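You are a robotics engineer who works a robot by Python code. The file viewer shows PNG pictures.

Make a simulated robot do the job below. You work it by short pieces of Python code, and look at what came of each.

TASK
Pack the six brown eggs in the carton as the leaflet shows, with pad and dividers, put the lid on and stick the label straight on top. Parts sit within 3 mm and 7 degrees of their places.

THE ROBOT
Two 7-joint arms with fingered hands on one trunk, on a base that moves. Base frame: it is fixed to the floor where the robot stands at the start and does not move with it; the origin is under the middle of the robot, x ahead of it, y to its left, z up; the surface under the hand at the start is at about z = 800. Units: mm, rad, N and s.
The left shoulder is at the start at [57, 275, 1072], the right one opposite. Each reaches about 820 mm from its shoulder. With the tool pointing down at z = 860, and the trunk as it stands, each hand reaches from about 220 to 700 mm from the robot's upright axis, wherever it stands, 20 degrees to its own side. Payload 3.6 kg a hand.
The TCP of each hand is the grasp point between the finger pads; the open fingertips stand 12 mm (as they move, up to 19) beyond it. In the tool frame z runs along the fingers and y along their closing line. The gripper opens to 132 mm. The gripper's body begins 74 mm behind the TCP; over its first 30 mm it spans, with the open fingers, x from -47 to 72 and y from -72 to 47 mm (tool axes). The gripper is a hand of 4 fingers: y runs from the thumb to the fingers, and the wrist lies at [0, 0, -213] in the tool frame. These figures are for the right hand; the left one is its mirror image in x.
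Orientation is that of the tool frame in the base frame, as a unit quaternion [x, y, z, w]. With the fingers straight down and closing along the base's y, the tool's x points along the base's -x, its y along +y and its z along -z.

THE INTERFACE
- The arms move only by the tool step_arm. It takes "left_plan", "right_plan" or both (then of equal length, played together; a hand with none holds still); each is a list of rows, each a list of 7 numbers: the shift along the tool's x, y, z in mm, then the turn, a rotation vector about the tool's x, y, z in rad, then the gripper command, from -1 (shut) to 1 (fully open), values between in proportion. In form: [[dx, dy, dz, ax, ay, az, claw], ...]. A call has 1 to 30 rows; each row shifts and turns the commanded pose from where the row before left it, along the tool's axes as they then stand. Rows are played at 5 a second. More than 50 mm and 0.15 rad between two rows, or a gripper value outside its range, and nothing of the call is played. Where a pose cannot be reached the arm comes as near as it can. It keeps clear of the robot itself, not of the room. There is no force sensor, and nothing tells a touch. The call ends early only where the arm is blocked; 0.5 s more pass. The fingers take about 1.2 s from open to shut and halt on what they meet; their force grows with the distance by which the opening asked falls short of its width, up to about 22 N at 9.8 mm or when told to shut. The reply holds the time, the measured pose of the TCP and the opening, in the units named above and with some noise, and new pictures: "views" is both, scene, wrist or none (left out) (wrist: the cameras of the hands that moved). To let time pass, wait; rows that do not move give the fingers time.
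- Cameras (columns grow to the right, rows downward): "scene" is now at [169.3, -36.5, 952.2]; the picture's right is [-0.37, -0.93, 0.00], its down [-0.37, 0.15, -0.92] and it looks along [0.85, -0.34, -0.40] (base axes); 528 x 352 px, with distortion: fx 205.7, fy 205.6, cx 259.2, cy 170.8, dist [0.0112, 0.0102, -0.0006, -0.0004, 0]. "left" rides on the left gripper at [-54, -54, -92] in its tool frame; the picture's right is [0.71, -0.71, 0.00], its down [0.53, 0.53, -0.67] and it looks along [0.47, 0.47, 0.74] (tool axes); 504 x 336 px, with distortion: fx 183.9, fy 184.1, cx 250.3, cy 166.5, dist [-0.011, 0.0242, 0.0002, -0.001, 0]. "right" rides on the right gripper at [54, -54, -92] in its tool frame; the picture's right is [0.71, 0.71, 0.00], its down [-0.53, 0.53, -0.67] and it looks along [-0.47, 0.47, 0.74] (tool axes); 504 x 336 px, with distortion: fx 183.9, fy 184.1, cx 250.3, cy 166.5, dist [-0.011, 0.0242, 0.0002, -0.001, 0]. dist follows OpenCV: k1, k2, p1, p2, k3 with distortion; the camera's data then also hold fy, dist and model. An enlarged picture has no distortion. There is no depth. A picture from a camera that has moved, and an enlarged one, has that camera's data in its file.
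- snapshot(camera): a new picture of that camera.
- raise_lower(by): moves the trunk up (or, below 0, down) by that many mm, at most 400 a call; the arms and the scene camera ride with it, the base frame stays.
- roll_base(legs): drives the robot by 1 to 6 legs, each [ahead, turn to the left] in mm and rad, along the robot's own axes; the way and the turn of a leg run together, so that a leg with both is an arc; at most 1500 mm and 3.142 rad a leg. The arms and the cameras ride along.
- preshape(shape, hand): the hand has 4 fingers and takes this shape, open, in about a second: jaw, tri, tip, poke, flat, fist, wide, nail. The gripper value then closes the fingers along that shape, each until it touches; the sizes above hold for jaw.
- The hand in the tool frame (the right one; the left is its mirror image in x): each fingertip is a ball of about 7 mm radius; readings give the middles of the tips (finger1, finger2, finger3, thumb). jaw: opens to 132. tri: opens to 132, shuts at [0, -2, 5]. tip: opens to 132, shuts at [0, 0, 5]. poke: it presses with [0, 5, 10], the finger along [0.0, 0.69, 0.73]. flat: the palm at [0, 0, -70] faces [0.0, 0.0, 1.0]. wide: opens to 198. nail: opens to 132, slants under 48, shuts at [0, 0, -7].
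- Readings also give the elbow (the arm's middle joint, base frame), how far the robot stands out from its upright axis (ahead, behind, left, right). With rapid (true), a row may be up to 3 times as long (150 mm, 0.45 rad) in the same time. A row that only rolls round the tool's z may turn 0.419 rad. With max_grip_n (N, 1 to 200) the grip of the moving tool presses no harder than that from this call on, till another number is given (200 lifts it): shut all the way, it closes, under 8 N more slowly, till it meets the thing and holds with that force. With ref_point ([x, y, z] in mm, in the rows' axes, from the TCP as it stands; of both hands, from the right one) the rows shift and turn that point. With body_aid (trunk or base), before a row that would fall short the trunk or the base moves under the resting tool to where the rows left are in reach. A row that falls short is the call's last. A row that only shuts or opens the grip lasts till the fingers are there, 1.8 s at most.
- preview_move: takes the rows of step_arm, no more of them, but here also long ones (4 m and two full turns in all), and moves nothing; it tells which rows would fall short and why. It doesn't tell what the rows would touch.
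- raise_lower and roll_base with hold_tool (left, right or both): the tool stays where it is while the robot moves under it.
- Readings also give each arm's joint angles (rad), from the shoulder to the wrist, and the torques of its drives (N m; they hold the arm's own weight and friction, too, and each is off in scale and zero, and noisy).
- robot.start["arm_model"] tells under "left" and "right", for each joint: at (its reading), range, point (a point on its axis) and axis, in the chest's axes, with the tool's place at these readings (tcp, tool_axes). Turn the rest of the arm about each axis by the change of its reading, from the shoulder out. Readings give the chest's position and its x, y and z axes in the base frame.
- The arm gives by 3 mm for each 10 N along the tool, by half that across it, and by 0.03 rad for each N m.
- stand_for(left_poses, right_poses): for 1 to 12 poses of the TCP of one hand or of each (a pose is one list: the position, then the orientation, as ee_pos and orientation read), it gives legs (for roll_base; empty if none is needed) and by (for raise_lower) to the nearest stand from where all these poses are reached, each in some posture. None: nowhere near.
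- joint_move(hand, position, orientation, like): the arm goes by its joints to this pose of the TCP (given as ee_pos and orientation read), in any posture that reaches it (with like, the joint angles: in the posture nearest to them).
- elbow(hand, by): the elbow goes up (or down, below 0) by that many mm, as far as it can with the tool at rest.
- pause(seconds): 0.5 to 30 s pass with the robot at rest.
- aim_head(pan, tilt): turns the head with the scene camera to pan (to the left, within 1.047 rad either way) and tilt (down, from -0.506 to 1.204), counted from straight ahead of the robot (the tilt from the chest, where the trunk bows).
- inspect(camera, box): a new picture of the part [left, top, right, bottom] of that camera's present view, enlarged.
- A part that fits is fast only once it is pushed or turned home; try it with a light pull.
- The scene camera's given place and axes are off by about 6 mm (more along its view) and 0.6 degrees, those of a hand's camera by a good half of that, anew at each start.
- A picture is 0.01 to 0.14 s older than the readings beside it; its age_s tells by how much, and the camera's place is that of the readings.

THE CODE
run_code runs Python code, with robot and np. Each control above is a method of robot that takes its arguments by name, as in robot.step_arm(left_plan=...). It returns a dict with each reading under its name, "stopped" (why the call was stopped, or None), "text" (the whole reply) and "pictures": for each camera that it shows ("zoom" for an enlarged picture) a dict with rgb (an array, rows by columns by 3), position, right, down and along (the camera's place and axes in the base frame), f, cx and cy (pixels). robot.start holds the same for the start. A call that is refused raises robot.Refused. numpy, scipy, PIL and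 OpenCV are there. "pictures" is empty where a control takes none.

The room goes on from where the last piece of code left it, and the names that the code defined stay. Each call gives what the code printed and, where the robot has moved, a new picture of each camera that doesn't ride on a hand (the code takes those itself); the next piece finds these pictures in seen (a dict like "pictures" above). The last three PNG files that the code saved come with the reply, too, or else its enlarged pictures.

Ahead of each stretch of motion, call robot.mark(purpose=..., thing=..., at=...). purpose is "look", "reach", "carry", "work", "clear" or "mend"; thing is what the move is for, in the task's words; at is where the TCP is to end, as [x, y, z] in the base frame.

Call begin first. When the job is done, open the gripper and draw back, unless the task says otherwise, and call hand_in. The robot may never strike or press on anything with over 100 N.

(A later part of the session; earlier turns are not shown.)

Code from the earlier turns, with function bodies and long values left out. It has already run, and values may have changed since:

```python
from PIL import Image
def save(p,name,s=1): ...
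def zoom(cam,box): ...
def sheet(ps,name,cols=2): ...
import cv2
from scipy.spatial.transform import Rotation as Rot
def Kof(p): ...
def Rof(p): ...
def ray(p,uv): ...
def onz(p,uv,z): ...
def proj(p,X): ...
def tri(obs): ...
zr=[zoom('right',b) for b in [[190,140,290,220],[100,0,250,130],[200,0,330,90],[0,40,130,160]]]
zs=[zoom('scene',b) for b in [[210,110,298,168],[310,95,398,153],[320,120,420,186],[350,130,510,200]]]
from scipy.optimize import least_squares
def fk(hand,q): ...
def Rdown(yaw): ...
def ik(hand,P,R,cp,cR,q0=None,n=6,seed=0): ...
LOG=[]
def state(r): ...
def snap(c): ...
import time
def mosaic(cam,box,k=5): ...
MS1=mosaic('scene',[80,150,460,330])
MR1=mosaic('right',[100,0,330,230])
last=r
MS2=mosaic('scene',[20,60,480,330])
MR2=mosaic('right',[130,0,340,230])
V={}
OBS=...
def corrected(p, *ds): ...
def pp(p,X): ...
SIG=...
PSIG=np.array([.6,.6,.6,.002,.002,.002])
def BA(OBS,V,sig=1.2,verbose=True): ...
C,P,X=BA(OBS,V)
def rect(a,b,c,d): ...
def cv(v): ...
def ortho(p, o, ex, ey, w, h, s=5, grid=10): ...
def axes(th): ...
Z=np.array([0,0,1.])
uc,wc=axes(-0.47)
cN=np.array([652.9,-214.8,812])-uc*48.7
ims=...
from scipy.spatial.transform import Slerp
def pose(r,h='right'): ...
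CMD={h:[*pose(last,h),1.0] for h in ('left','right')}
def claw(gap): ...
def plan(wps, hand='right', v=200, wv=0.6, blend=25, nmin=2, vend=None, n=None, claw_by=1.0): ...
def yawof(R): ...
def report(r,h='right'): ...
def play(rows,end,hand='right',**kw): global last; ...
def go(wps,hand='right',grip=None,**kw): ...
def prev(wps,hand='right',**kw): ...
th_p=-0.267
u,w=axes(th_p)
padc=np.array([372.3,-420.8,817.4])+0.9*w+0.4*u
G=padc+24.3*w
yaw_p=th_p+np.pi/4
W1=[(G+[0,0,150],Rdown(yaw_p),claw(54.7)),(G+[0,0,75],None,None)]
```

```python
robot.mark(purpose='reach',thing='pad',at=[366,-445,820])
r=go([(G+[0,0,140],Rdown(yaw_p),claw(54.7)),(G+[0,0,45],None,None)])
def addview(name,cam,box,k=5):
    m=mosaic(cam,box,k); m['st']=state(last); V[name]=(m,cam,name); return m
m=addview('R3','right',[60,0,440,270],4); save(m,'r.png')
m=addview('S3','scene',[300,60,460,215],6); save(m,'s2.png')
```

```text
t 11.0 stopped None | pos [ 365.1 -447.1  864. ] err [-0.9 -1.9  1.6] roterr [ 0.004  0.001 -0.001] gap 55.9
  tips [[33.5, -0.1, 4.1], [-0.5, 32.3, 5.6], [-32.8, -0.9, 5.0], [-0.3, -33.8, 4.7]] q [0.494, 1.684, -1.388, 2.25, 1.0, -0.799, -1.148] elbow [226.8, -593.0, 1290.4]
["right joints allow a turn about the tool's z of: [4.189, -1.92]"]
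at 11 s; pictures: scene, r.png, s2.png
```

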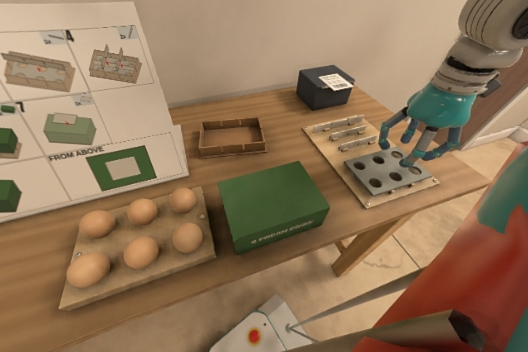

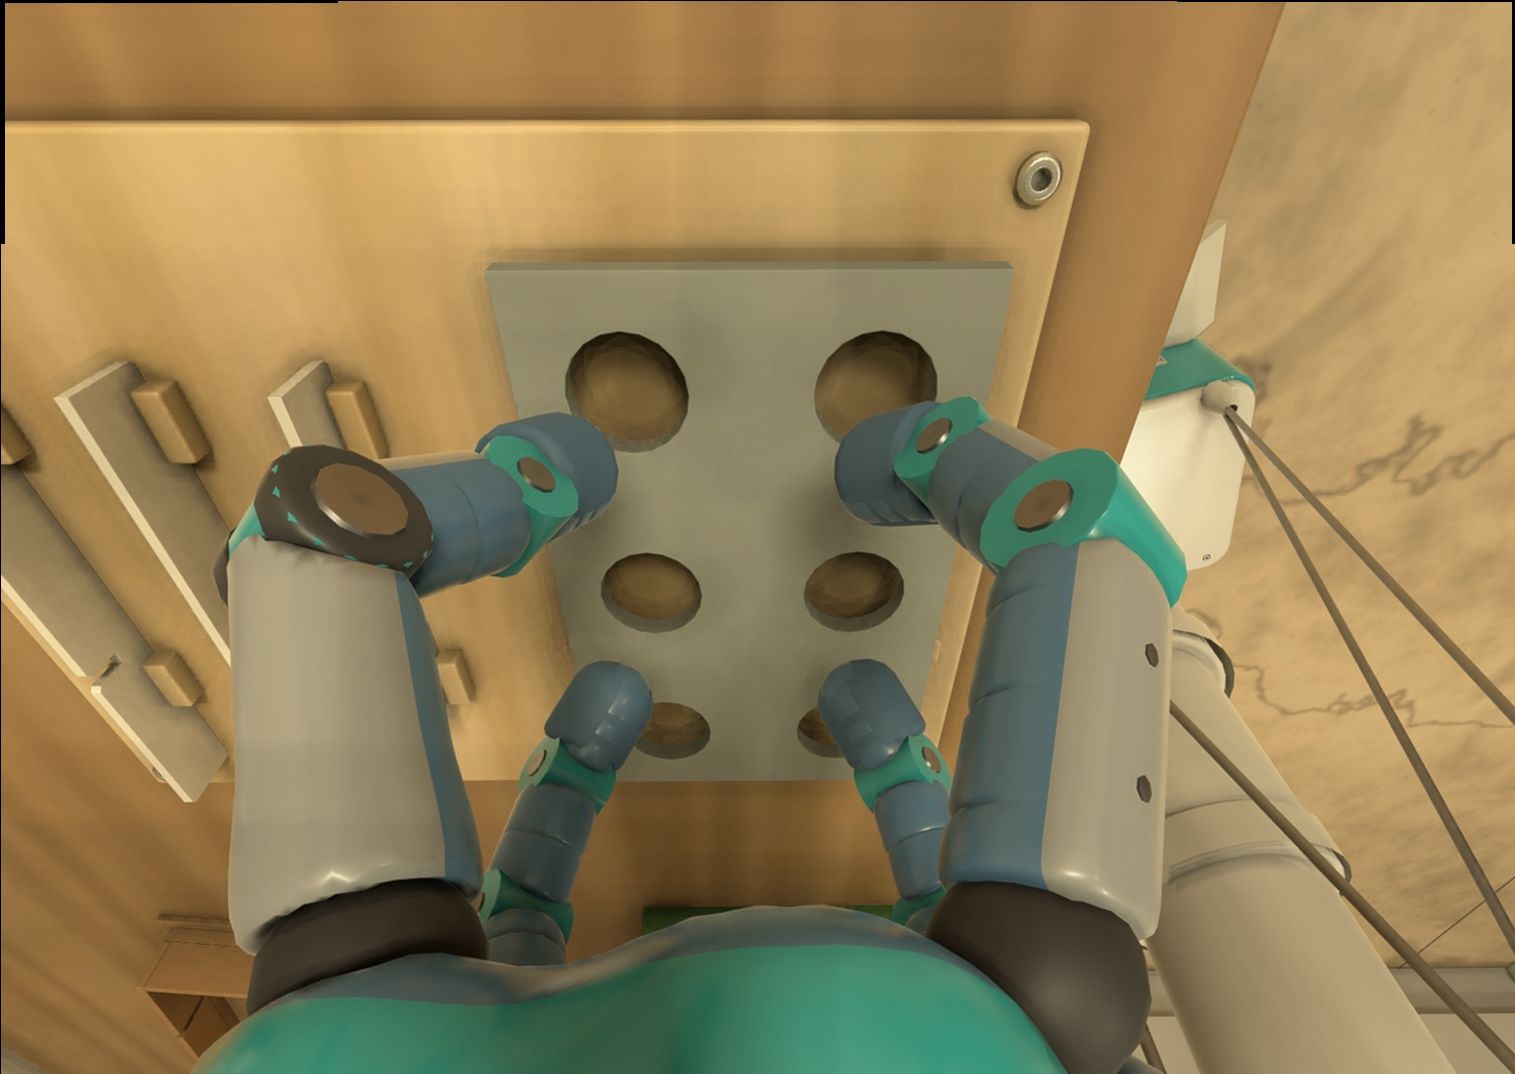

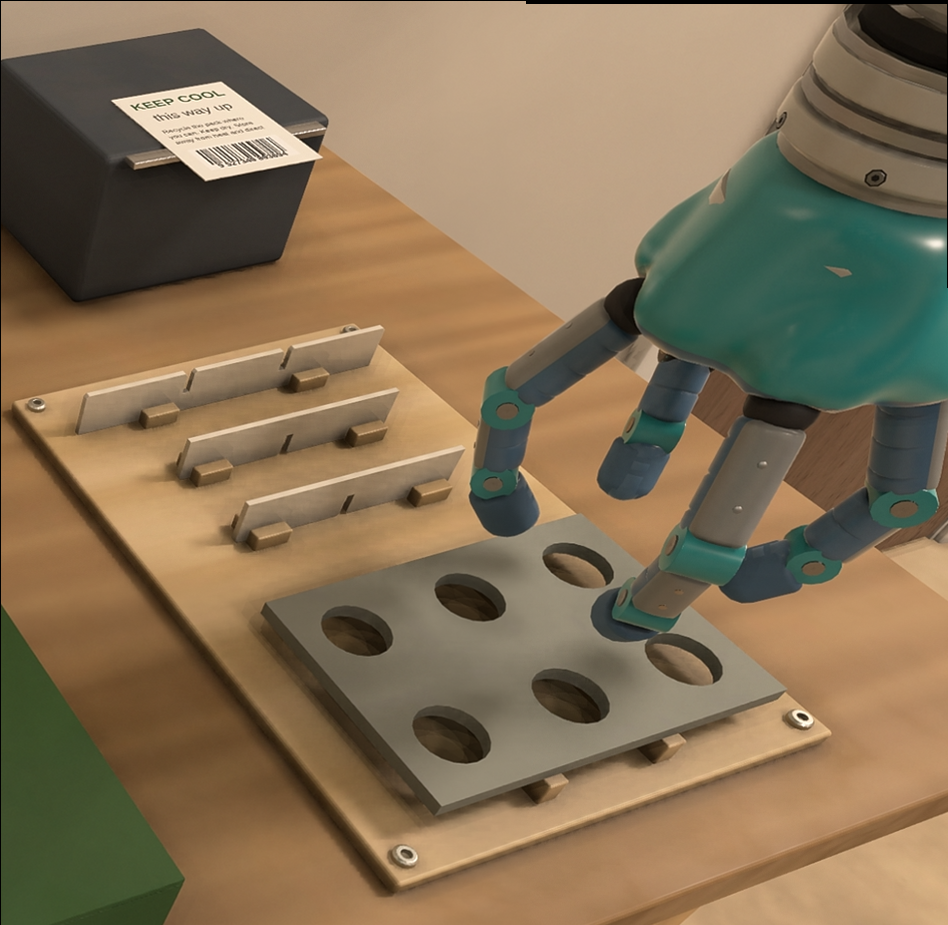

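```python
from scipy.ndimage import map_coordinates, gaussian_filter1d
PAR={}; PRI={}
def setp(n,v,s,mean=None): PAR[n]=np.array(v,float); PRI[n]=(np.array(v if mean is None else mean,float),np.array(s,float)*np.ones(len(v)))
for c in ('scene','right'): setp('cam_'+c,C[c],SIG[c],np.zeros(6))
def needpose(v):
    n='pose_'+V[v][2]
    if n not in PAR: setp(n,P.get(V[v][2],np.zeros(6)),PSIG,np.zeros(6))
    return n
def cv(v,par=None):
    par=par or PAR; n=needpose(v)
    return corrected(V[v][0],par[n],par['cam_'+V[v][1]])
def frame(q):
    # q: x,y,z,theta[,tilt about own X, tilt about own Y]; X to the right, Y away, Z up
    u,w=axes(q[3]); R=np.array([w,u,Z]).T
    if len(q)>4: R=R@Rot.from_rotvec([q[4],q[5],0]).as_matrix()
    return R,np.array(q[:3])
def line(a,b,n,m=0.08): 
    t=np.linspace(m,1-m,n)[:,None]; a=np.array(a,float);b=np.array(b,float); d=(b-a)/np.linalg.norm(b-a)
    return a+(b-a)*t,np.tile(d,(n,1))
def circ(c,r,n):
    t=np.arange(n)*2*np.pi/n+.1
    return np.array(c)+r*np.c_[np.cos(t),np.sin(t),0*t],np.c_[-np.sin(t),np.cos(t),0*t]
def rectE(L,W,z,n=10,m=.06):
    c=[(-L/2,-W/2,z),(L/2,-W/2,z),(L/2,W/2,z),(-L/2,W/2,z)]
    return [line(c[i],c[(i+1)%4],n,m) for i in range(4)]
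def cat(E): return np.vstack([e[0] for e in E]),np.vstack([e[1] for e in E])
def sh_pad(d):
    L,W,p,r=d
    return cat(rectE(L,W,0,12)+[circ((i*p,j*p/2,0),r,12) for i in(-1,0,1) for j in(-1,1)])
def sh_carton(d):
    L,W,t=d
    return cat(rectE(L,W,0,14)+rectE(L-2*t,W-2*t,0,14))
def sh_rect(d): return cat(rectE(d[0],d[1],0,14))
def sh_div(d):
    L,t=d
    return cat([line((-L/2,s*t/2,0),(L/2,s*t/2,0),20,.04) for s in(-1,1)]+[line((s*L/2,-t/2,0),(s*L/2,t/2,0),2,.35) for s in(-1,1)])
SH={'pad':sh_pad,'carton':sh_carton,'lid':sh_rect,'label':sh_rect,'long':sh_div,'short':sh_div}
setp('dim_pad',[141.5,93,48.6,12],2); setp('dim_carton',[148.6,100,3],[2,2,.3]); setp('dim_lid',[155.5,107],3); setp('dim_label',[80,60],2)
setp('dim_long',[148,2.7],[2,.3]); setp('dim_short',[100,2.7],[2,.3])
OB={}
def obj(n,kind,q,s=(20,20,20,.2,.1,.1)): OB[n]=kind; setp('ob_'+n,q,s[:len(q)])
def world(n,par=None):
    par=par or PAR; k=OB[n]; Xo,T=SH[k](par['dim_'+k]); R,t=frame(par['ob_'+n]); return Xo@R.T+t,T@R.T
EO={}; PO={}
def fingermask(p):
    if 'fm' not in p:
        im=p['rgb'].astype(int); m=((im[...,2]>im[...,0]+2)|(im.sum(2)<12))
        p['fm']=cv2.dilate(m.astype('uint8'),np.ones((13,13),'uint8'))>0
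    return p['fm']
def detect(v,n,rng=6,thr=2.0,keep=None):
    p=cv(v); Xw,T=world(n); uv=pp(p,Xw); tg=pp(p,Xw+T*.5)-uv; tg/=np.linalg.norm(tg,axis=1,keepdims=True); nn=np.c_[-tg[:,1],tg[:,0]]
    src=V[v][0]; im=src['rgb']; H,W=im.shape[:2]; fm=fingermask(src); idx=[];ms=[];ns=[]
    s=np.arange(-rng-3,rng+3.01,.25); dep=(Xw-p['position'])@p['along']
    for i in range(len(uv)):
        if dep[i]<10 or not(rng+6<uv[i,0]<W-rng-6 and rng+6<uv[i,1]<H-rng-6) or fm[int(uv[i,1]),int(uv[i,0])]: continue
        if keep is not None and not keep(i,uv[i]): continue
        g=uv[i]+s[:,None,None]*nn[i]+np.arange(-3,4)[None,:,None]*tg[i]
        pr=cv2.remap(im,g[...,0].astype('float32'),g[...,1].astype('float32'),cv2.INTER_CUBIC).astype(float).mean(1)
        gr=np.linalg.norm(gaussian_filter1d(pr,3,axis=0,order=1),axis=1)*4
        pk=[k for k in range(12,len(s)-12) if gr[k]>=gr[k-1] and gr[k]>gr[k+1] and gr[k]>thr]
        if not pk: continue
        k=max(pk,key=lambda k:gr[k]**.5*np.exp(-.5*(s[k]/(rng*.6))**2)); o=.5*(gr[k-1]-gr[k+1])/(gr[k-1]-2*gr[k]+gr[k+1])
        idx.append(i);ms.append(uv[i]+(s[k]+o*.25)*nn[i]);ns.append(nn[i])
    if idx: EO[(v,n)]=(np.array(idx),np.array(ms),np.array(ns))
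    else: EO.pop((v,n),None)
EXTRA=[]
def solve(free=None,keys=None,points=True,show=()):
    keys=list(EO) if keys is None else [k for k in keys if k in EO]
    vs=set(k[0] for k in keys)|(set(v for o in PO.values() for v in o) if points else set())
    for v in vs: needpose(v)
    if free is None:
        free=sorted(set(['cam_'+V[v][1] for v in vs]+['pose_'+V[v][2] for v in vs]+['ob_'+k[1] for k in keys]+['dim_'+OB[k[1]] for k in keys]+(['pt_'+n for n in PO] if points else [])))
    sl={};o=0
    for n in free: sl[n]=slice(o,o+len(PAR[n])); o+=len(PAR[n])
    sc=np.concatenate([PRI[n][1] for n in free]); mu=np.concatenate([PRI[n][0] for n in free])
    def un(x):
        par=dict(PAR); y=mu+x*sc
        for n in free: par[n]=y[sl[n]]
        return par
    def f(x,split=False):
        par=un(x); W={v:cv(v,par) for v in vs}; O={n:world(n,par)[0] for n in set(k[1] for k in keys)}; r=[]
        for k in keys:
            i,m,nn=EO[k]; r.append(((pp(W[k[0]],O[k[1]][i])-m)*nn).sum(1))
        if split: return r
        if points:
            for n,ob in PO.items():
                for v,uv in ob.items(): r.append((pp(W[v],par['pt_'+n])-uv)/1.5)
        r=np.concatenate(r); r=np.sign(r)*np.sqrt(np.log1p(r**2))*0.8
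        return np.concatenate([r,x]+[np.atleast_1d(e(par)) for e in EXTRA if points])
    s=least_squares(f,(np.concatenate([PAR[n] for n in free])-mu)/sc,max_nfev=25,x_scale='jac')
    PAR.update(un(s.x)); sd=np.sqrt(np.diag(np.linalg.inv(s.jac.T@s.jac)))*sc
    for n in free:
        if n.startswith(tuple(show)) and show: print(n,np.array2string(PAR[n],precision=4),'sd',np.array2string(sd[sl[n]],precision=4))
    if show: print({k[0]+':'+k[1]:(len(r),round(float(np.median(np.abs(r))),2)) for k,r in zip(keys,f(s.x,True))})
def overlay(v,names,box=None,s=1,pts=()):
    p=cv(v); im=V[v][0]['rgb'].copy()
    for n in names:
        for uv in pp(p,world(n)[0]):
            if np.abs(uv).max()<1e4: cv2.circle(im,tuple(int(a*16) for a in uv),20,(255,0,0),-1,cv2.LINE_AA,4)
        if (v,n) in EO:
            for uv in EO[(v,n)][1]: cv2.circle(im,tuple(int(a*16) for a in uv),14,(0,255,255),-1,cv2.LINE_AA,4)
    for X_ in pts: cv2.drawMarker(im,tuple(int(round(a)) for a in pp(p,X_)),(255,0,255),cv2.MARKER_CROSS,12,1)
    if box: im=im[box[1]:box[3],box[0]:box[2]]
    return cv2.resize(im,None,fx=s,fy=s,interpolation=cv2.INTER_CUBIC) if s!=1 else im
OBS['scrNR'].update(R3=(1038,178),S3=(801,718)); OBS['scrNL'].update(S3=(404,855)); OBS['scrFL'].update(S3=(36,404))
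OBS['pNR'].update(R3=(1014,269),S3=(786,692)); OBS['pFR'].update(R3=(486,270),S3=(582,513)); OBS['pFL'].update(S3=(264,605)); OBS['pNL'].update(S3=(439,808))
OBS['lFL'].update(S3=(111,99));OBS['lFR'].update(S3=(222,82));OBS['lNL'].update(S3=(205,181));OBS['lNR'].update(S3=(322,157))
OBS['cFR'].update(R3=(141,987))
C,P,X=BA(OBS,V)
for k in 'clpd': print(k); rect(k+'NL',k+'FL',k+'FR',k+'NR')
```

```text
right [ 1.657  0.758 -5.677] [-1.458  2.057  5.944] sd [1.413 1.443 2.482 2.456 3.026 2.905]
scene [ 1.536  6.128 -6.655] [-5.917  7.332 10.281] sd [2.57  1.757 1.886 3.291 3.162 2.551]
R0 [-0.239  0.344  0.237] [-0.197 -0.621 -1.43 ]
R1 [ 0.3    0.055 -0.219] [0.104 1.301 2.219]
R2 [ 0.166 -0.261  0.203] [-0.081  1.318 -0.772]
R3 [-0.131 -0.086 -0.335] [-0.056 -1.69   1.013]
S0 [-0.03   0.288 -0.04 ] [0.162 0.502 3.19 ]
S1 [ 0.076 -0.106 -0.007] [-1.106 -0.126 -0.922]
S2 [-0.062  0.118 -0.124] [ 0.658  0.013 -0.768]
S3 [ 0.048 -0.185  0.137] [-0.086  0.029 -0.302]
scrFL [ 577.5 -393.9  804.3] [1.6 1.9 2.3] [0.8 0.1 1.  0.4 0.7 0.4 1.3 0.9]
scrNL [ 342.8 -329.   804.1] [1.5 2.  1.9] [0.8 0.9 1.4 1.  0.5 1.1 0.4]
scrNR [ 298.5 -486.5  804.8] [1.5 2.  2. ] [1.4 0.5 0.5 0.2 0.7]
scrFR [ 533.8 -551.8  805. ] [1.7 2.  2.6] [0.6 1.1 1.3]
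cNL [ 641.7 -126.8  826.6] [1.9 2.2 2.2] [0.2 0.8 0.8 0.2 0.4 1. ]
cFL [ 727.5 -173.   826.3] [2.  2.2 2.4] [2.1 1.2 1.9 0.3 0.6 1.2]
cFR [ 661.9 -303.3  825.7] [1.7 2.  2.3] [3.1 1.3 1.6 2.  0.9 1.4 0.6]
cNR [ 575.  -258.2  826.5] [1.7 2.  2.2] [2.2 2.5 1.1 2.8 3.4]
lFL [ 668.1 -511.6  872.8] [1.7 2.  2.5] [2.3 0.4 0.4 1.4 0.5 0.5]
lFR [ 651.9 -570.1  872. ] [1.9 2.2 2.6] [3.  1.8 0.6 0.8 0.4]
lNL [ 591.5 -489.9  872.1] [1.6 1.9 2.4] [0.8 0.6 1.3 0.7 0.6]
lNR [ 575.3 -547.3  872.6] [1.7 1.9 2.4] [0.7 0.4 0.1 0.  0.2]
pFL [ 434.2 -365.5  817.7] [1.5 1.9 2. ] [1.  1.2 1.9 0.6 1.2 0.3]
pNL [ 345.3 -340.8  818.1] [1.5 1.9 1.9] [0.8 0.6 1.4 1.6 3.7 1.4]
pNR [ 306.6 -476.6  818. ] [1.5 2.  2. ] [1.4 0.4 1.6 0.2 0.4]
pFR [ 396.  -501.8  819. ] [1.5 1.9 2.1] [0.5 0.2 0.1 0.2]
dFL [ 504.9 -107.1  860.1] [1.8 2.1 2. ] [1.3 0.8 1.6 2.1]
dFR [ 465.1 -257.5  858.9] [1.6 1.9 2. ] [0.3 0.2 3.4 2.4]
dNR [ 361.9 -228.1  860.2] [1.6 2.  2. ] [0.6 0.4 1. ]
dNL [403.4 -79.  859.4] [1.8 2.1 1.9] [0.5 1.1 0.6]
scrE [486.2 -60.7 819.2] [2.  2.2 2.2] [0.5 0.4 0.1]
leafB [ 787.4 -131.6  799.8] [2.2 2.4 2.6] [0.2 0.3 0.6 0.3 0.9]
c
centre [ 651.516 -215.335  826.277] sides [97.4, 145.8, 97.9, 147.4] ang [-0.494, 1.104, -0.478, 1.101]
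l
centre [ 621.698 -529.722  872.397] sides [79.7, 60.7, 80.0, 59.6] ang [-0.276, 1.3, -0.289, 1.296]
p
centre [ 370.538 -421.191  818.187] sides [92.3, 141.6, 92.9, 141.2] ang [-0.27, 1.297, -0.275, 1.293]
d
centre [ 433.813 -167.941  859.636] sides [105.3, 155.6, 107.4, 154.7] ang [-0.27, 1.312, -0.278, 1.299]
at 11 s; pictures: none, as the robot has not moved
```

```python
for c in ('scene','right'): PAR['cam_'+c]=C[c].copy()
for v in V:
    n=needpose(v); PAR[n]=P[V[v][2]].copy()
for n in ['scrFL','scrNL','scrNR','scrFR','scrE','leafB']:
    PO[n]=OBS[n]; setp('pt_'+n,X[n],20)
obj('pad0','pad',[370.5,-421.2,818.2,-0.274]); obj('carton0','carton',[651.5,-215.3,826.3,-0.47]); obj('lid0','lid',[433.8,-167.9,859.6,-0.268]); obj('label0','label',[621.7,-529.7,872.4,-0.277+np.pi/2])
u,w=axes(-0.274); o=np.array([493.5,-452.5,824.5])
obj('long0','long',[*(o+3.3*w+43.3*u),-0.268]); obj('shortB0','short',[*(o+3.3*w+3.5*u),-0.268]); obj('shortA0','short',[*(o+3.3*w-36.3*u),-0.268])
pairs=[(v,'pad0') for v in ['MS1','MS2','S3','R3','MR1','zr2','zs3']]+[(v,'carton0') for v in ['MS1','MS2','MR1','MR2','zr0']]+[(v,'lid0') for v in ['MS1','MS2','MR1']]+[(v,'label0') for v in ['MS1','MS2','S3','MR1','MR2','zr3']]
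t0=time.time()
for rng in (5,3):
    for v,n in pairs: detect(v,n,rng)
    solve(show=('cam','ob','dim') if rng==3 else ())
print(time.time()-t0)
def tipsw(st,h='right'):
    p,R=pose(st,h); return np.array(st[h+'_fingertips'])@R.T+p
Image.fromarray(overlay('R3',['pad0','shortA0','shortB0','long0'],pts=tipsw(last))).save('r.png')
Image.fromarray(overlay('S3',['pad0','shortA0','shortB0','long0','label0'],pts=tipsw(last))).save('s2.png')
sheet([overlay('MS2',['carton0'],[840,260,1240,520],2),overlay('MR2',['carton0'],[560,350,860,680],2)],'a.png')
```

```text
cam_right [ 1.6899  0.8763 -5.97   -0.0016  0.0039  0.0071] sd [1.0973 1.1668 1.7472 0.0013 0.0023 0.0022]
cam_scene [ 2.3413  7.0409 -7.3121 -0.005   0.0064  0.0091] sd [1.9488 1.3575 1.4621 0.0013 0.0023 0.0018]
dim_carton [148.8967 100.3454   2.95  ] sd [0.3004 0.2236 0.0718]
dim_label [80.6006 60.193 ] sd [0.2599 0.1761]
dim_lid [155.3854 107.1782] sd [0.328 0.243]
dim_pad [141.3829  92.9681  48.464   11.8693] sd [0.2972 0.2029 0.1033 0.034 ]
ob_carton0 [ 651.598  -215.0849  826.2356   -0.4732] sd [1.399  1.4754 1.5367 0.0028]
ob_label0 [ 620.9087 -528.8753  873.0258    1.2964] sd [1.2247 1.4212 1.5386 0.0035]
ob_lid0 [ 433.2267 -168.0473  859.615    -0.2688] sd [1.3485 1.4516 1.4948 0.0029]
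ob_pad0 [ 369.9817 -421.1681  819.1382   -0.2698] sd [1.1235 1.3783 1.5091 0.0026]
{'MS1:pad0': (120, 0.07), 'MS2:pad0': (120, 0.07), 'S3:pad0': (111, 0.09), 'R3:pad0': (88, 0.18), 'MR1:pad0': (69, 0.08), 'zr2:pad0': (68, 0.1), 'zs3:pad0': (120, 0.12), 'MS1:carton0': (112, 0.16), 'MS2:carton0': (109, 0.14), 'MR1:carton0': (112, 0.1), 'MR2:carton0': (112, 0.11), 'zr0:carton0': (112, 0.09), 'MS1:lid0': (56, 0.13), 'MS2:lid0': (56, 0.06), 'MR1:lid0': (53, 0.2), 'MS1:label0': (56, 0.18), 'MS2:label0': (56, 0.11), 'S3:label0': (56, 0.08), 'MR1:label0': (30, 0.16), 'MR2:label0': (29, 0.08), 'zr3:label0': (46, 0.09)}
19.616154432296753
at 11 s; pictures: r.png, s2.png, a.png
```

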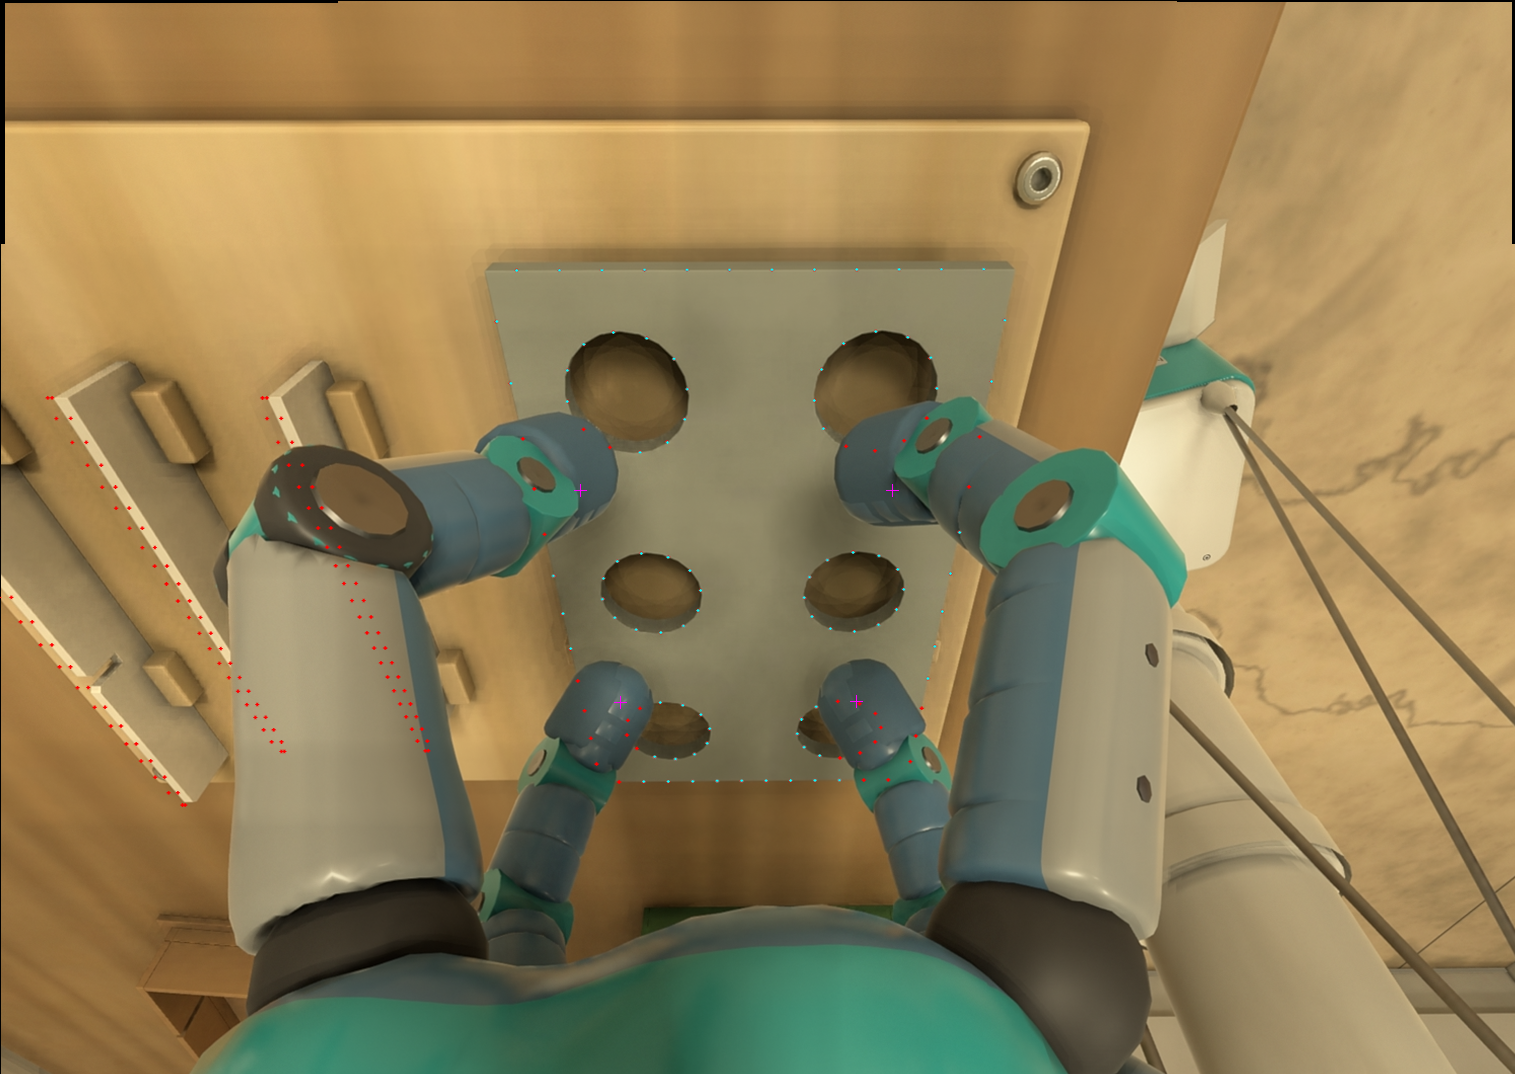

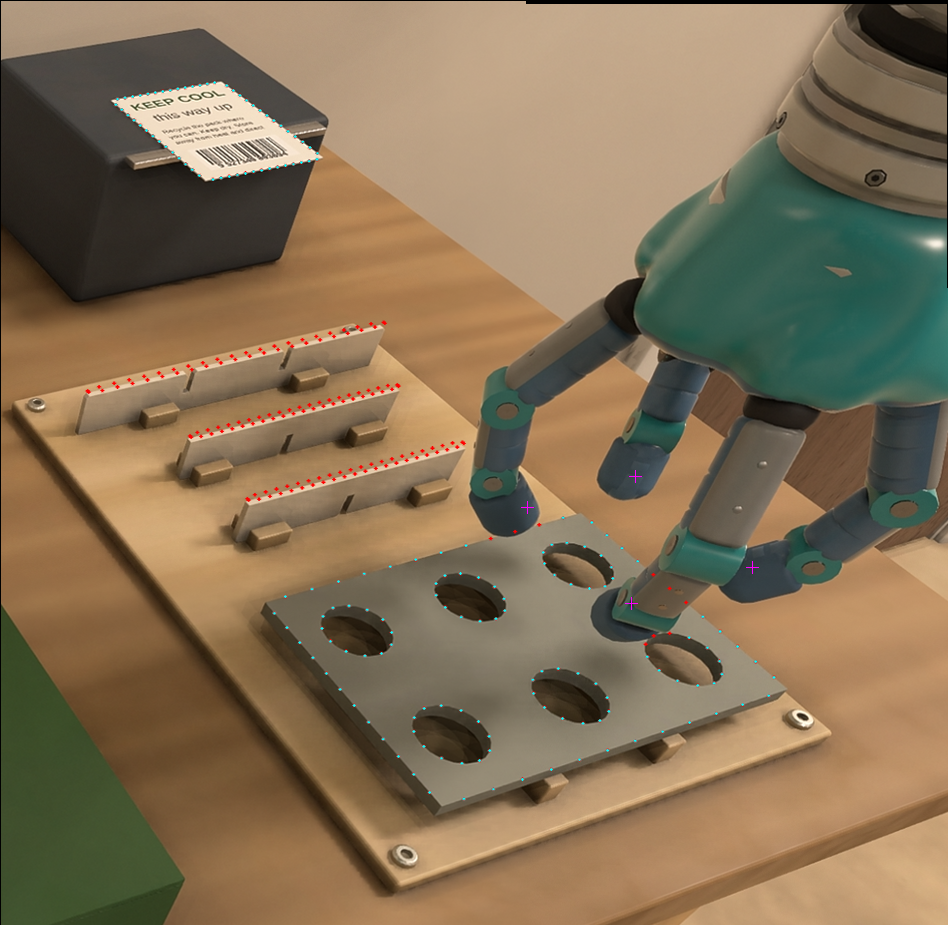

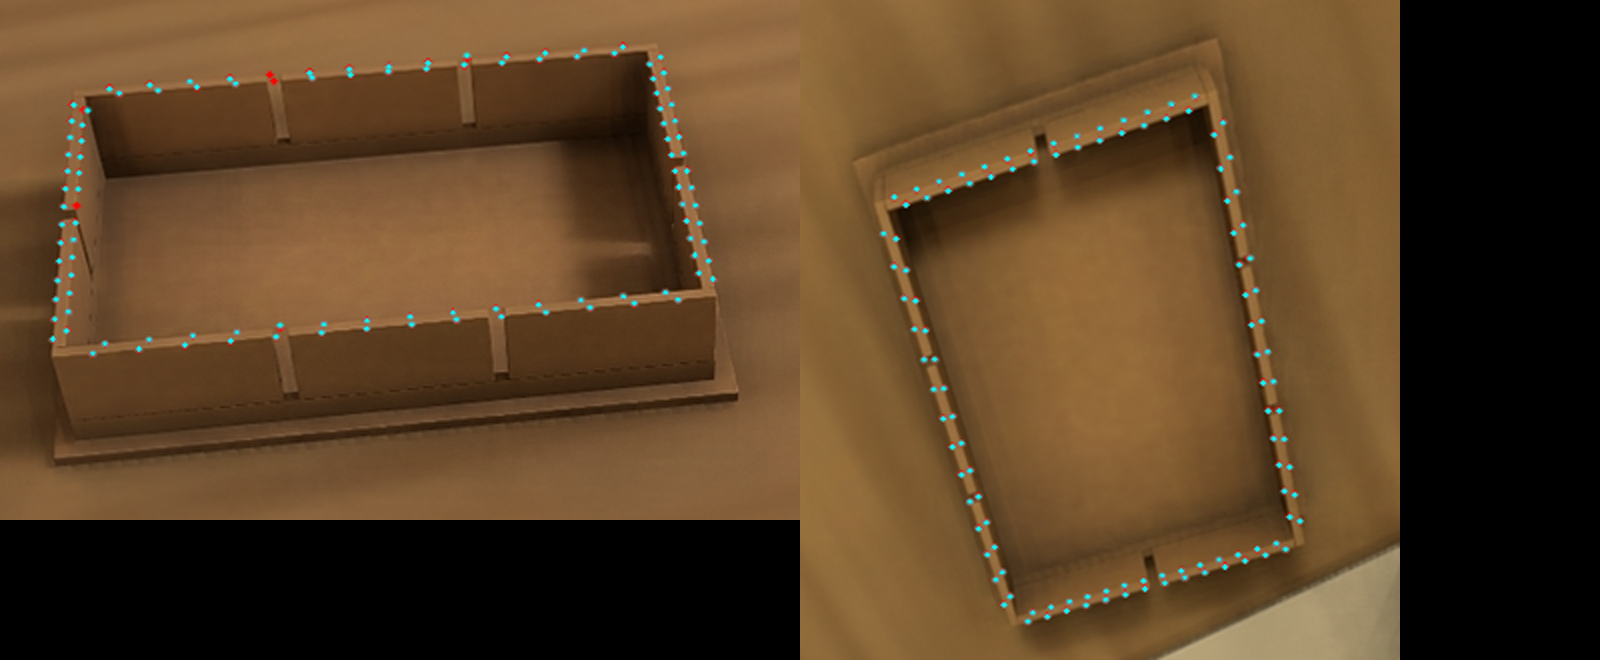

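```python
for nm,pic,st in [('R0',robot.start['pictures']['right'],robot.start),('R2',MR2,None),('R3',V['R3'][0],last)]:
    if st is None: continue
    p,R=pose(st); print(nm,R.T@(pic['position']-p),(Rof(pic)@R).round(4).tolist())
print('tri tips')
for i,(a,b) in enumerate([((882,470),(748,577)),((860,696),(621,615)),((612,697),(510,510)),((572,465),(627,474))]):
    Xt,e=tri([(cv('R3'),a),(cv('S3'),b)]); p,R=pose(last); print(i,(R.T@(Xt-p)).round(1),last['right_fingertips'][i],np.round(e,2))
im=V['R3'][0]['rgb']; im2=V['S3'][0]['rgb']
def crop(im,c,r=70,s=3):
    x,y=int(c[0]),int(c[1]); pad=np.pad(im,((r,r),(r,r),(0,0))); o=cv2.resize(pad[y:y+2*r,x:x+2*r],None,fx=s,fy=s,interpolation=cv2.INTER_CUBIC)
    cv2.drawMarker(o,(int((r+.5)*s),int((r+.5)*s)),(255,0,255),cv2.MARKER_CROSS,10,1); return o
sheet([crop(im,c) for c in [(935,435),(1044,505),(932,759),(537,764),(535,473),(360,498)]]+[crop(im2,c,35,6) for c in [(812,569),(903,508),(623,603),(670,547),(492,484),(506,410)]],'a.png',3)
```

```text
R0 [ 56.484 -54.3   -91.787] [[0.7065, 0.7077, 0.0007], [-0.5248, 0.5247, -0.6704], [-0.4746, 0.4732, 0.7422]]
R3 [ 54.386 -53.089 -92.062] [[0.7082, 0.706, -0.0011], [-0.5269, 0.5275, -0.6663], [-0.4698, 0.4726, 0.7456]]
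tri tips
0 [34.2 -1.2  8.7] [33.5, -0.1, 4.1] [0.77 0.77]
1 [-1.4 34.9  9.2] [-0.5, 32.3, 5.6] [0.23 0.23]
2 [-36.3  -1.4   8.4] [-32.8, -0.9, 5.0] [0.45 0.45]
3 [ -0.5 -37.2   7.6] [-0.3, -33.8, 4.7] [1.23 1.23]
at 11 s; pictures: a.png
```

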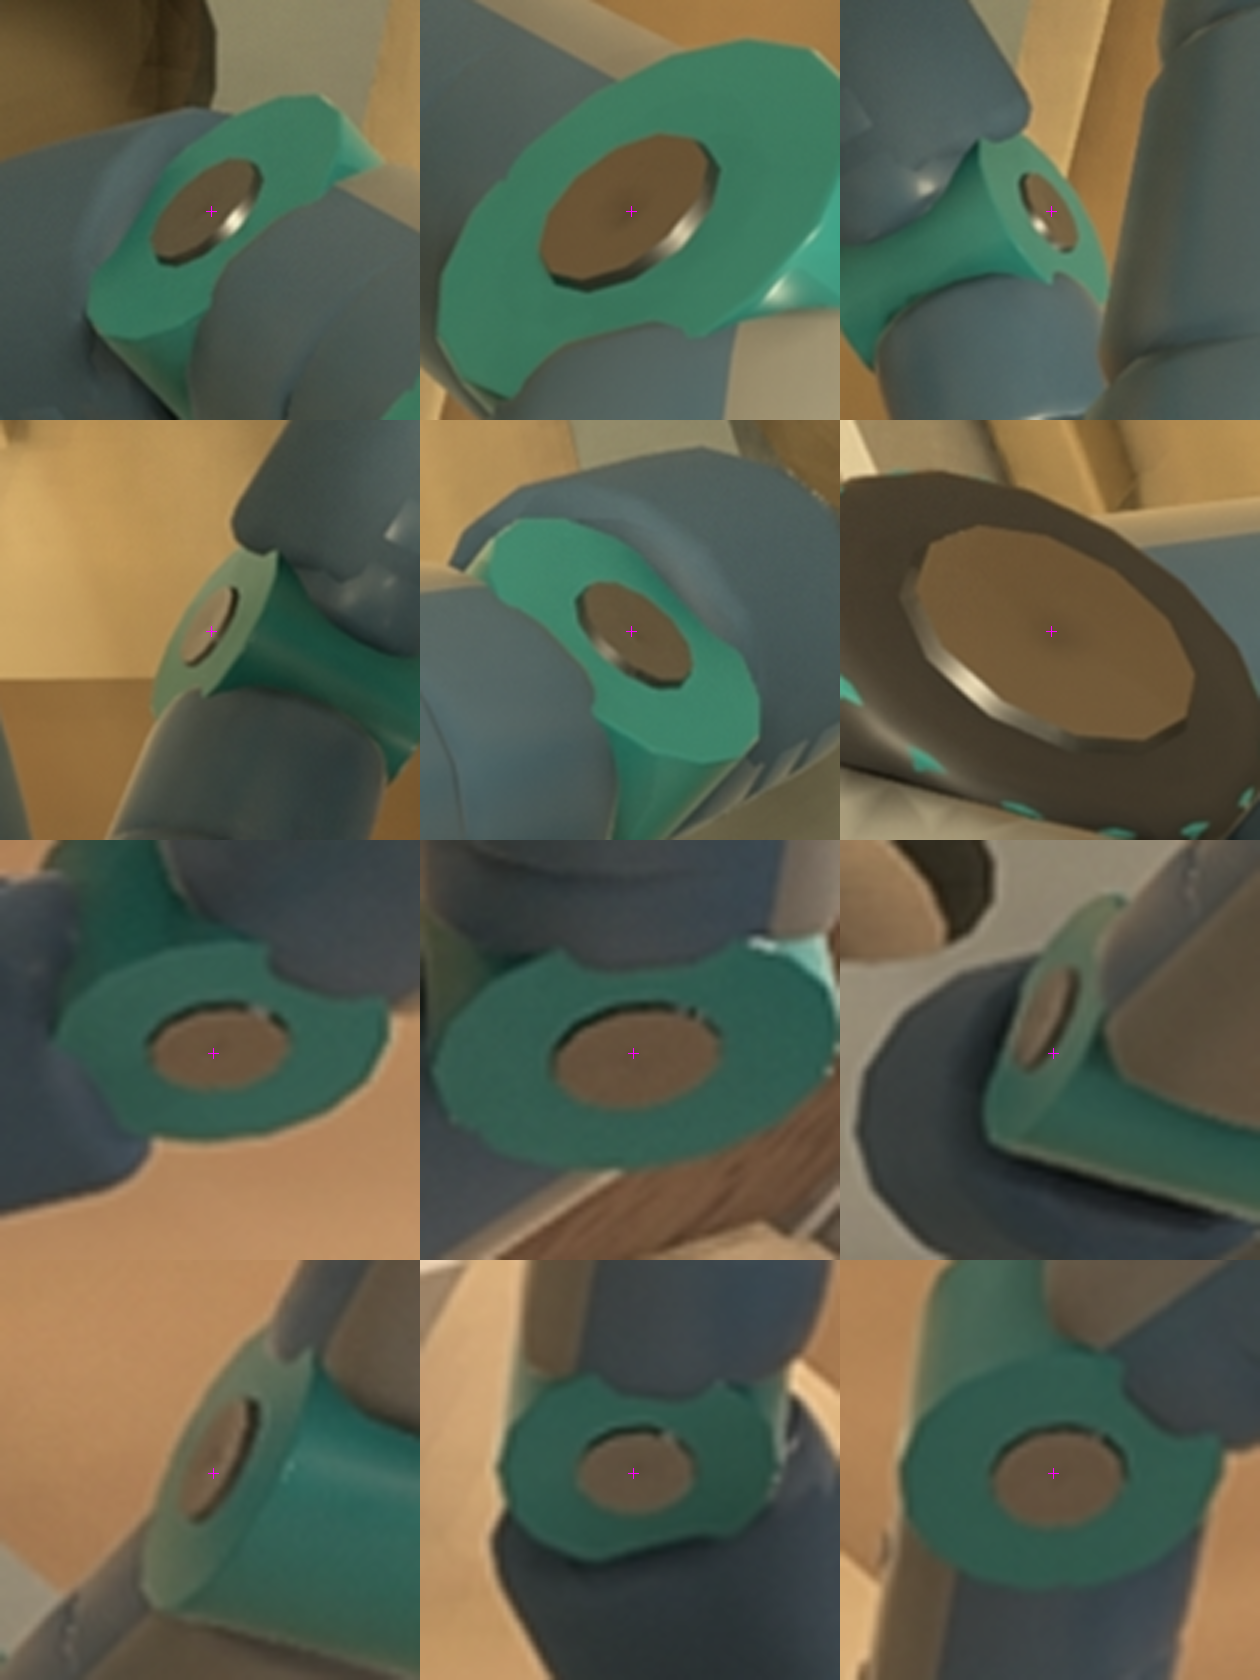

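```python
c42,s42=np.cos(np.radians(42)),np.sin(np.radians(42)); h=np.sqrt(.5)
MR=np.array([[h,h,0],[-c42*h,c42*h,-s42],[-s42*h,s42*h,c42]]).T  # camera axes in the tool frame
MP=np.array([54.3,-54.3,-92.0])
def toolpose(v,par=None):
    par=par or PAR; p=corrected(V[v][0],par[needpose(v)]); R=Rof(p).T@MR.T
    return p['position']-R@MP,R
setp('fing',[48,-8,8,66,-30,9],10)
FO=[('R3',0,0,-1,(933.5,434.5)),('S3',0,0,1,(813,568.5)),('R3',0,1,-1,(1042,504.5)),('S3',0,1,1,(903.5,509)),
    ('R3',1,0,-1,(932,759.5)),('S3',1,0,1,(622,597.5)),('S3',1,1,1,(664.5,544.5)),
    ('R3',2,0,1,(537,762)),('S3',2,0,-1,(492.5,484)),('S3',2,1,-1,(507,411))]
def fing_res(par):
    p,R=toolpose('R3',par); W={v:cv(v,par) for v in('R3','S3')}; out=[]
    for v,k,j,sd,uv in FO:
        r_,z_,h_=par['fing'][3*j:3*j+3]; a=k*np.pi/2; er=np.array([np.cos(a),np.sin(a),0]); et=np.array([-np.sin(a),np.cos(a),0])
        out.append((pp(W[v],p+R@(r_*er+sd*h_*et+z_*Z))-uv)/1.5)
    return np.concatenate(out)
EXTRA[:]=[fing_res]
def allfree(extra=()):
    vs=set(k[0] for k in EO)|set(v for o in PO.values() for v in o)
    for v in vs: needpose(v)
    return sorted(set(['cam_'+V[v][1] for v in vs]+['pose_'+V[v][2] for v in vs]+['ob_'+k[1] for k in EO]+['dim_'+OB[k[1]] for k in EO]+['pt_'+n for n in PO]+['fing']+list(extra)))
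solve(allfree(),show=('cam','ob','dim','fing','pose_R3'))
print(fing_res(PAR).reshape(-1,2)*1.5)
p,R=toolpose('R3'); print(p,Rot.from_matrix(R@CMD['right'][1].T).as_rotvec(),CMD['right'][0])
ims=[]
for v in('R3','S3'):
    q=cv(v); im=V[v][0]['rgb'].copy()
    for k in range(4):
        a=k*np.pi/2; c=p+R@np.array([33.1*np.cos(a),33.1*np.sin(a),5]); d=c-q['position']; d/=np.linalg.norm(d); e1=np.cross(d,Z);e1/=np.linalg.norm(e1);e2=np.cross(d,e1)
        t=np.linspace(0,2*np.pi,40)[:,None]; cv2.polylines(im,[(pp(q,c+7*(np.cos(t)*e1+np.sin(t)*e2))*16).astype('int32')],True,(255,255,0),1,cv2.LINE_AA,4)
    for k in range(4):
        a=k*np.pi/2; c=p+R@np.array([33.1*np.cos(a),33.1*np.sin(a),5]); ims.append(crop(im,pp(q,c),105 if v=='R3' else 70,2 if v=='R3' else 3))
sheet(ims,'a.png',4)
```

```text
cam_right [ 3.7186  0.7352 -6.0811 -0.0015  0.0057  0.0056] sd [0.2698 0.9223 1.0874 0.0013 0.0018 0.0016]
cam_scene [ 3.1785  8.4583 -9.2046 -0.005   0.0048  0.008 ] sd [0.9806 1.1476 1.189  0.0013 0.0019 0.0015]
dim_carton [148.8363 100.3112   2.9492] sd [0.2962 0.2218 0.0718]
dim_label [80.5761 60.1738] sd [0.257  0.1752]
dim_lid [155.3356 107.1507] sd [0.3254 0.2409]
dim_pad [141.3329  92.9558  48.4489  11.8663] sd [0.2937 0.1998 0.1022 0.0339]
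fing [ 46.0491  -5.79     7.1418  53.3426 -33.7014   8.3347] sd [0.1866 1.3781 0.1847 0.2034 1.4065 0.3014]
ob_carton0 [ 649.3082 -213.7485  826.2585   -0.4712] sd [0.7514 0.7465 1.3739 0.0022]
ob_label0 [ 619.3001 -527.5033  873.0336    1.2984] sd [0.6433 0.6639 1.3781 0.0031]
ob_lid0 [ 430.9179 -167.1583  859.6222   -0.2668] sd [0.6463 0.6264 1.3405 0.0023]
ob_pad0 [ 368.1854 -420.3017  819.1779   -0.2679] sd [0.4576 0.4533 1.3492 0.002 ]
pose_R3 [-0.5506  0.2587  0.2866 -0.0006 -0.0008  0.0007] sd [0.4508 0.4878 0.4369 0.0015 0.0015 0.0014]
{'MS1:pad0': (120, 0.06), 'MS2:pad0': (120, 0.06), 'S3:pad0': (111, 0.1), 'R3:pad0': (88, 0.17), 'MR1:pad0': (69, 0.09), 'zr2:pad0': (68, 0.1), 'zs3:pad0': (120, 0.11), 'MS1:carton0': (112, 0.16), 'MS2:carton0': (109, 0.15), 'MR1:carton0': (112, 0.1), 'MR2:carton0': (112, 0.11), 'zr0:carton0': (112, 0.08), 'MS1:lid0': (56, 0.15), 'MS2:lid0': (56, 0.08), 'MR1:lid0': (53, 0.18), 'MS1:label0': (56, 0.17), 'MS2:label0': (56, 0.1), 'S3:label0': (56, 0.06), 'MR1:label0': (30, 0.16), 'MR2:label0': (29, 0.07), 'zr3:label0': (46, 0.09)}
[[ 0.494  1.22 ]
 [ 0.075  0.248]
 [-0.889 -0.591]
 [ 0.99   0.743]
 [ 0.248 -0.082]
 [-1.332  0.145]
 [ 3.193 -0.637]
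 [-0.211 -0.041]
 [-0.486  0.436]
 [-0.516  0.755]]
[ 364.851 -446.101  863.788] [ 0.001  0.003 -0.   ] [ 366.037 -445.213  862.4  ]
at 11 s; pictures: a.png
```

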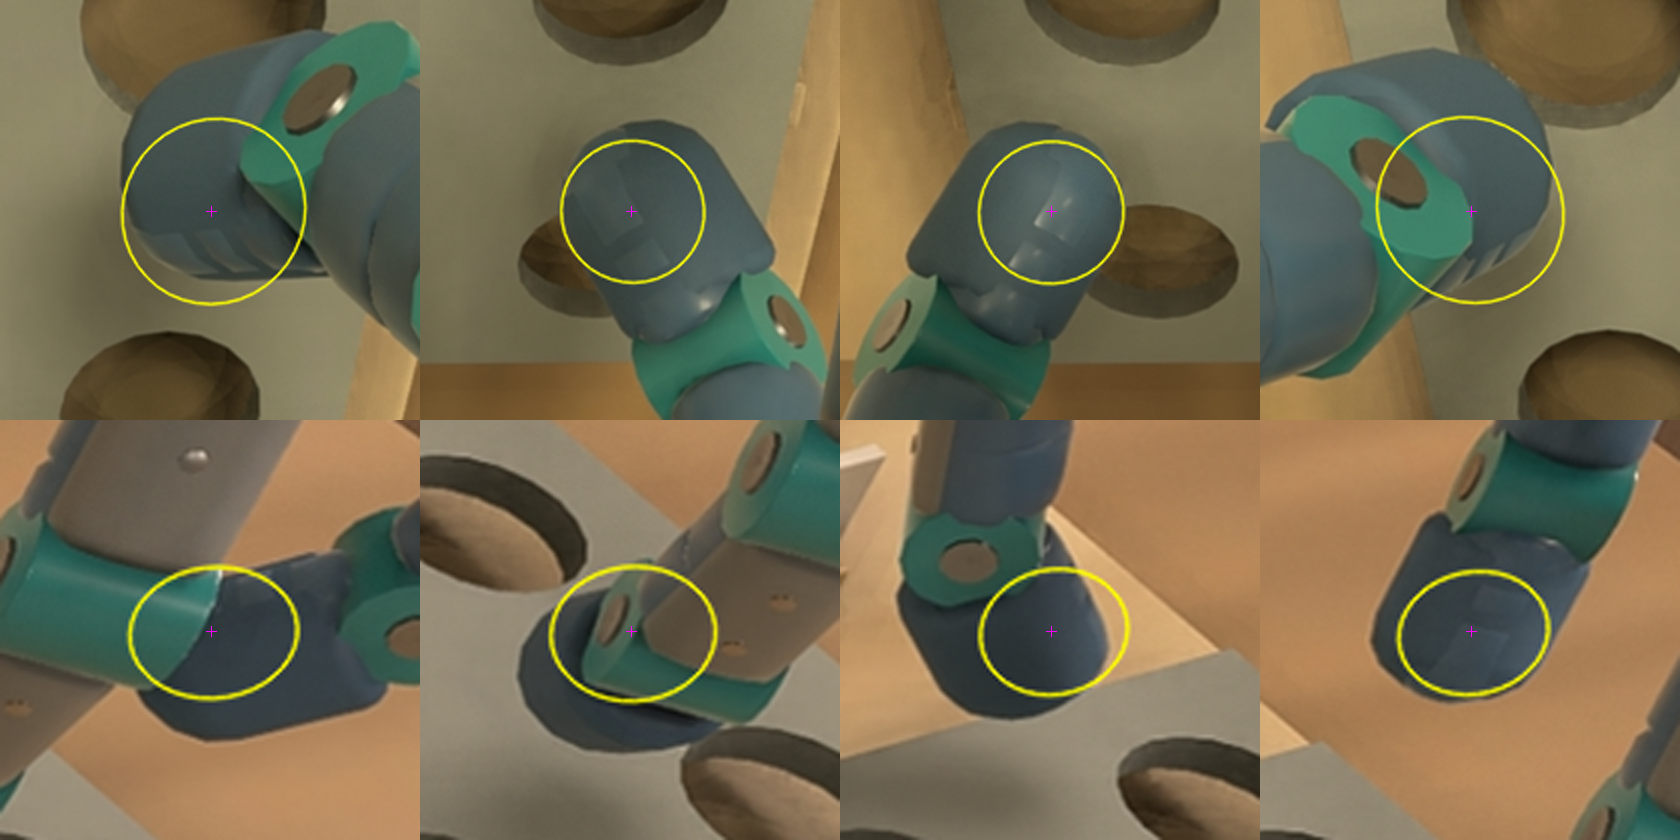

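```python
p,R=toolpose('R3'); data=[]
for v in('R3','S3'):
    q=cv(v); im=V[v][0]['rgb'].astype(int); m=cv2.GaussianBlur((im[...,2]-im[...,0]).astype('float32'),(0,0),1)>(-4 if v=='R3' else -8)
    cs,_=cv2.findContours(m.astype('uint8'),cv2.RETR_LIST,cv2.CHAIN_APPROX_NONE); pts=np.vstack([c[:,0] for c in cs if len(c)>150]).astype(float)
    bgok=cv2.dilate(((im[...,0]>im[...,2]+15)&(im[...,0]>85)).astype('uint8'),np.ones((7,7),'uint8'))>0
    pts=pts[bgok[pts[:,1].astype(int),pts[:,0].astype(int)]]
    rays=ray(q,pts)@R; o=R.T@(q['position']-p)
    for k in range(4):
        a=k*np.pi/2; Rk=Rot.from_rotvec([0,0,a]).as_matrix(); rk=rays@Rk; ok=o@Rk
        d=np.linalg.norm(np.cross(np.array([34.5,0,7.5])-ok,rk),axis=1); s=d<10.5
        if (v,k) in[('S3',1)]: s&=pts[:,0]<612
        if (v,k) in[('S3',0)]: s&=pts[:,1]>585
        data.append((v,k,ok,rk[s],pts[s]))
def capres(x,ks):
    r_,z_,rho,ang=x; out=[]
    for v,k,ok,rk,_ in data:
        if k not in ks: continue
        ts=np.linspace(0,9,19); c=np.array([r_,0,z_])+ts[:,None]*np.array([np.sin(ang),0,-np.cos(ang)])
        out.append(np.linalg.norm(np.cross((c-ok)[:,None],rk[None]),axis=2).min(0)-rho)
    return np.concatenate(out)
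for ks in [(0,1,2),(3,)]:
    s=least_squares(capres,[34,7,8,.8],args=(ks,),loss='cauchy',f_scale=.4); print(ks,s.x,np.median(np.abs(s.fun)),len(s.fun))
```

```text
(0, 1, 2) [35.932  7.68   8.257  0.814] 0.17081924719627217 685
(3,) [36.877  6.924  8.313  0.421] 0.1999267294437903 299
at 11 s; pictures: none, as the robot has not moved
```

```python
Rp,tp=frame(PAR['ob_pad0']); G=tp+24.22*Rp[:,0]; p,R=toolpose('R3')
tgt=np.array([G[0],G[1],G[2]-1.5+7.5]); d=tgt-p; print(tgt,d)
c=CMD['right'][0]+d
r=go([(c+[0,0,16],Rdown(PAR['ob_pad0'][3]+np.pi/4),claw(47.5)),(c,None,None)],v=45,blend=6)
m=addview('R4','right',[110,30,400,230],5); save(m,'r.png')
m=addview('S4','scene',[325,95,460,215],6); save(m,'s2.png')
```

```text
[ 361.775 -443.658  825.178] [ -3.077   2.443 -38.61 ]
t 12.9 stopped None | pos [ 363.2 -444.   824.8] err [ 0.2 -1.2  1. ] roterr [0.004 0.001 0.   ] gap 46.4
  tips [[30.7, 0.9, 4.9], [0.0, 30.7, 4.8], [-31.4, 0.7, 4.6], [0.1, -31.5, 5.6]] q [0.445, 1.58, -1.405, 2.162, 0.908, -0.778, -1.107] elbow [236.7, -590.4, 1255.6]
["right joints allow a turn about the tool's z of: [5.934, -2.443]"]
at 13 s; pictures: scene, r.png, s2.png
```

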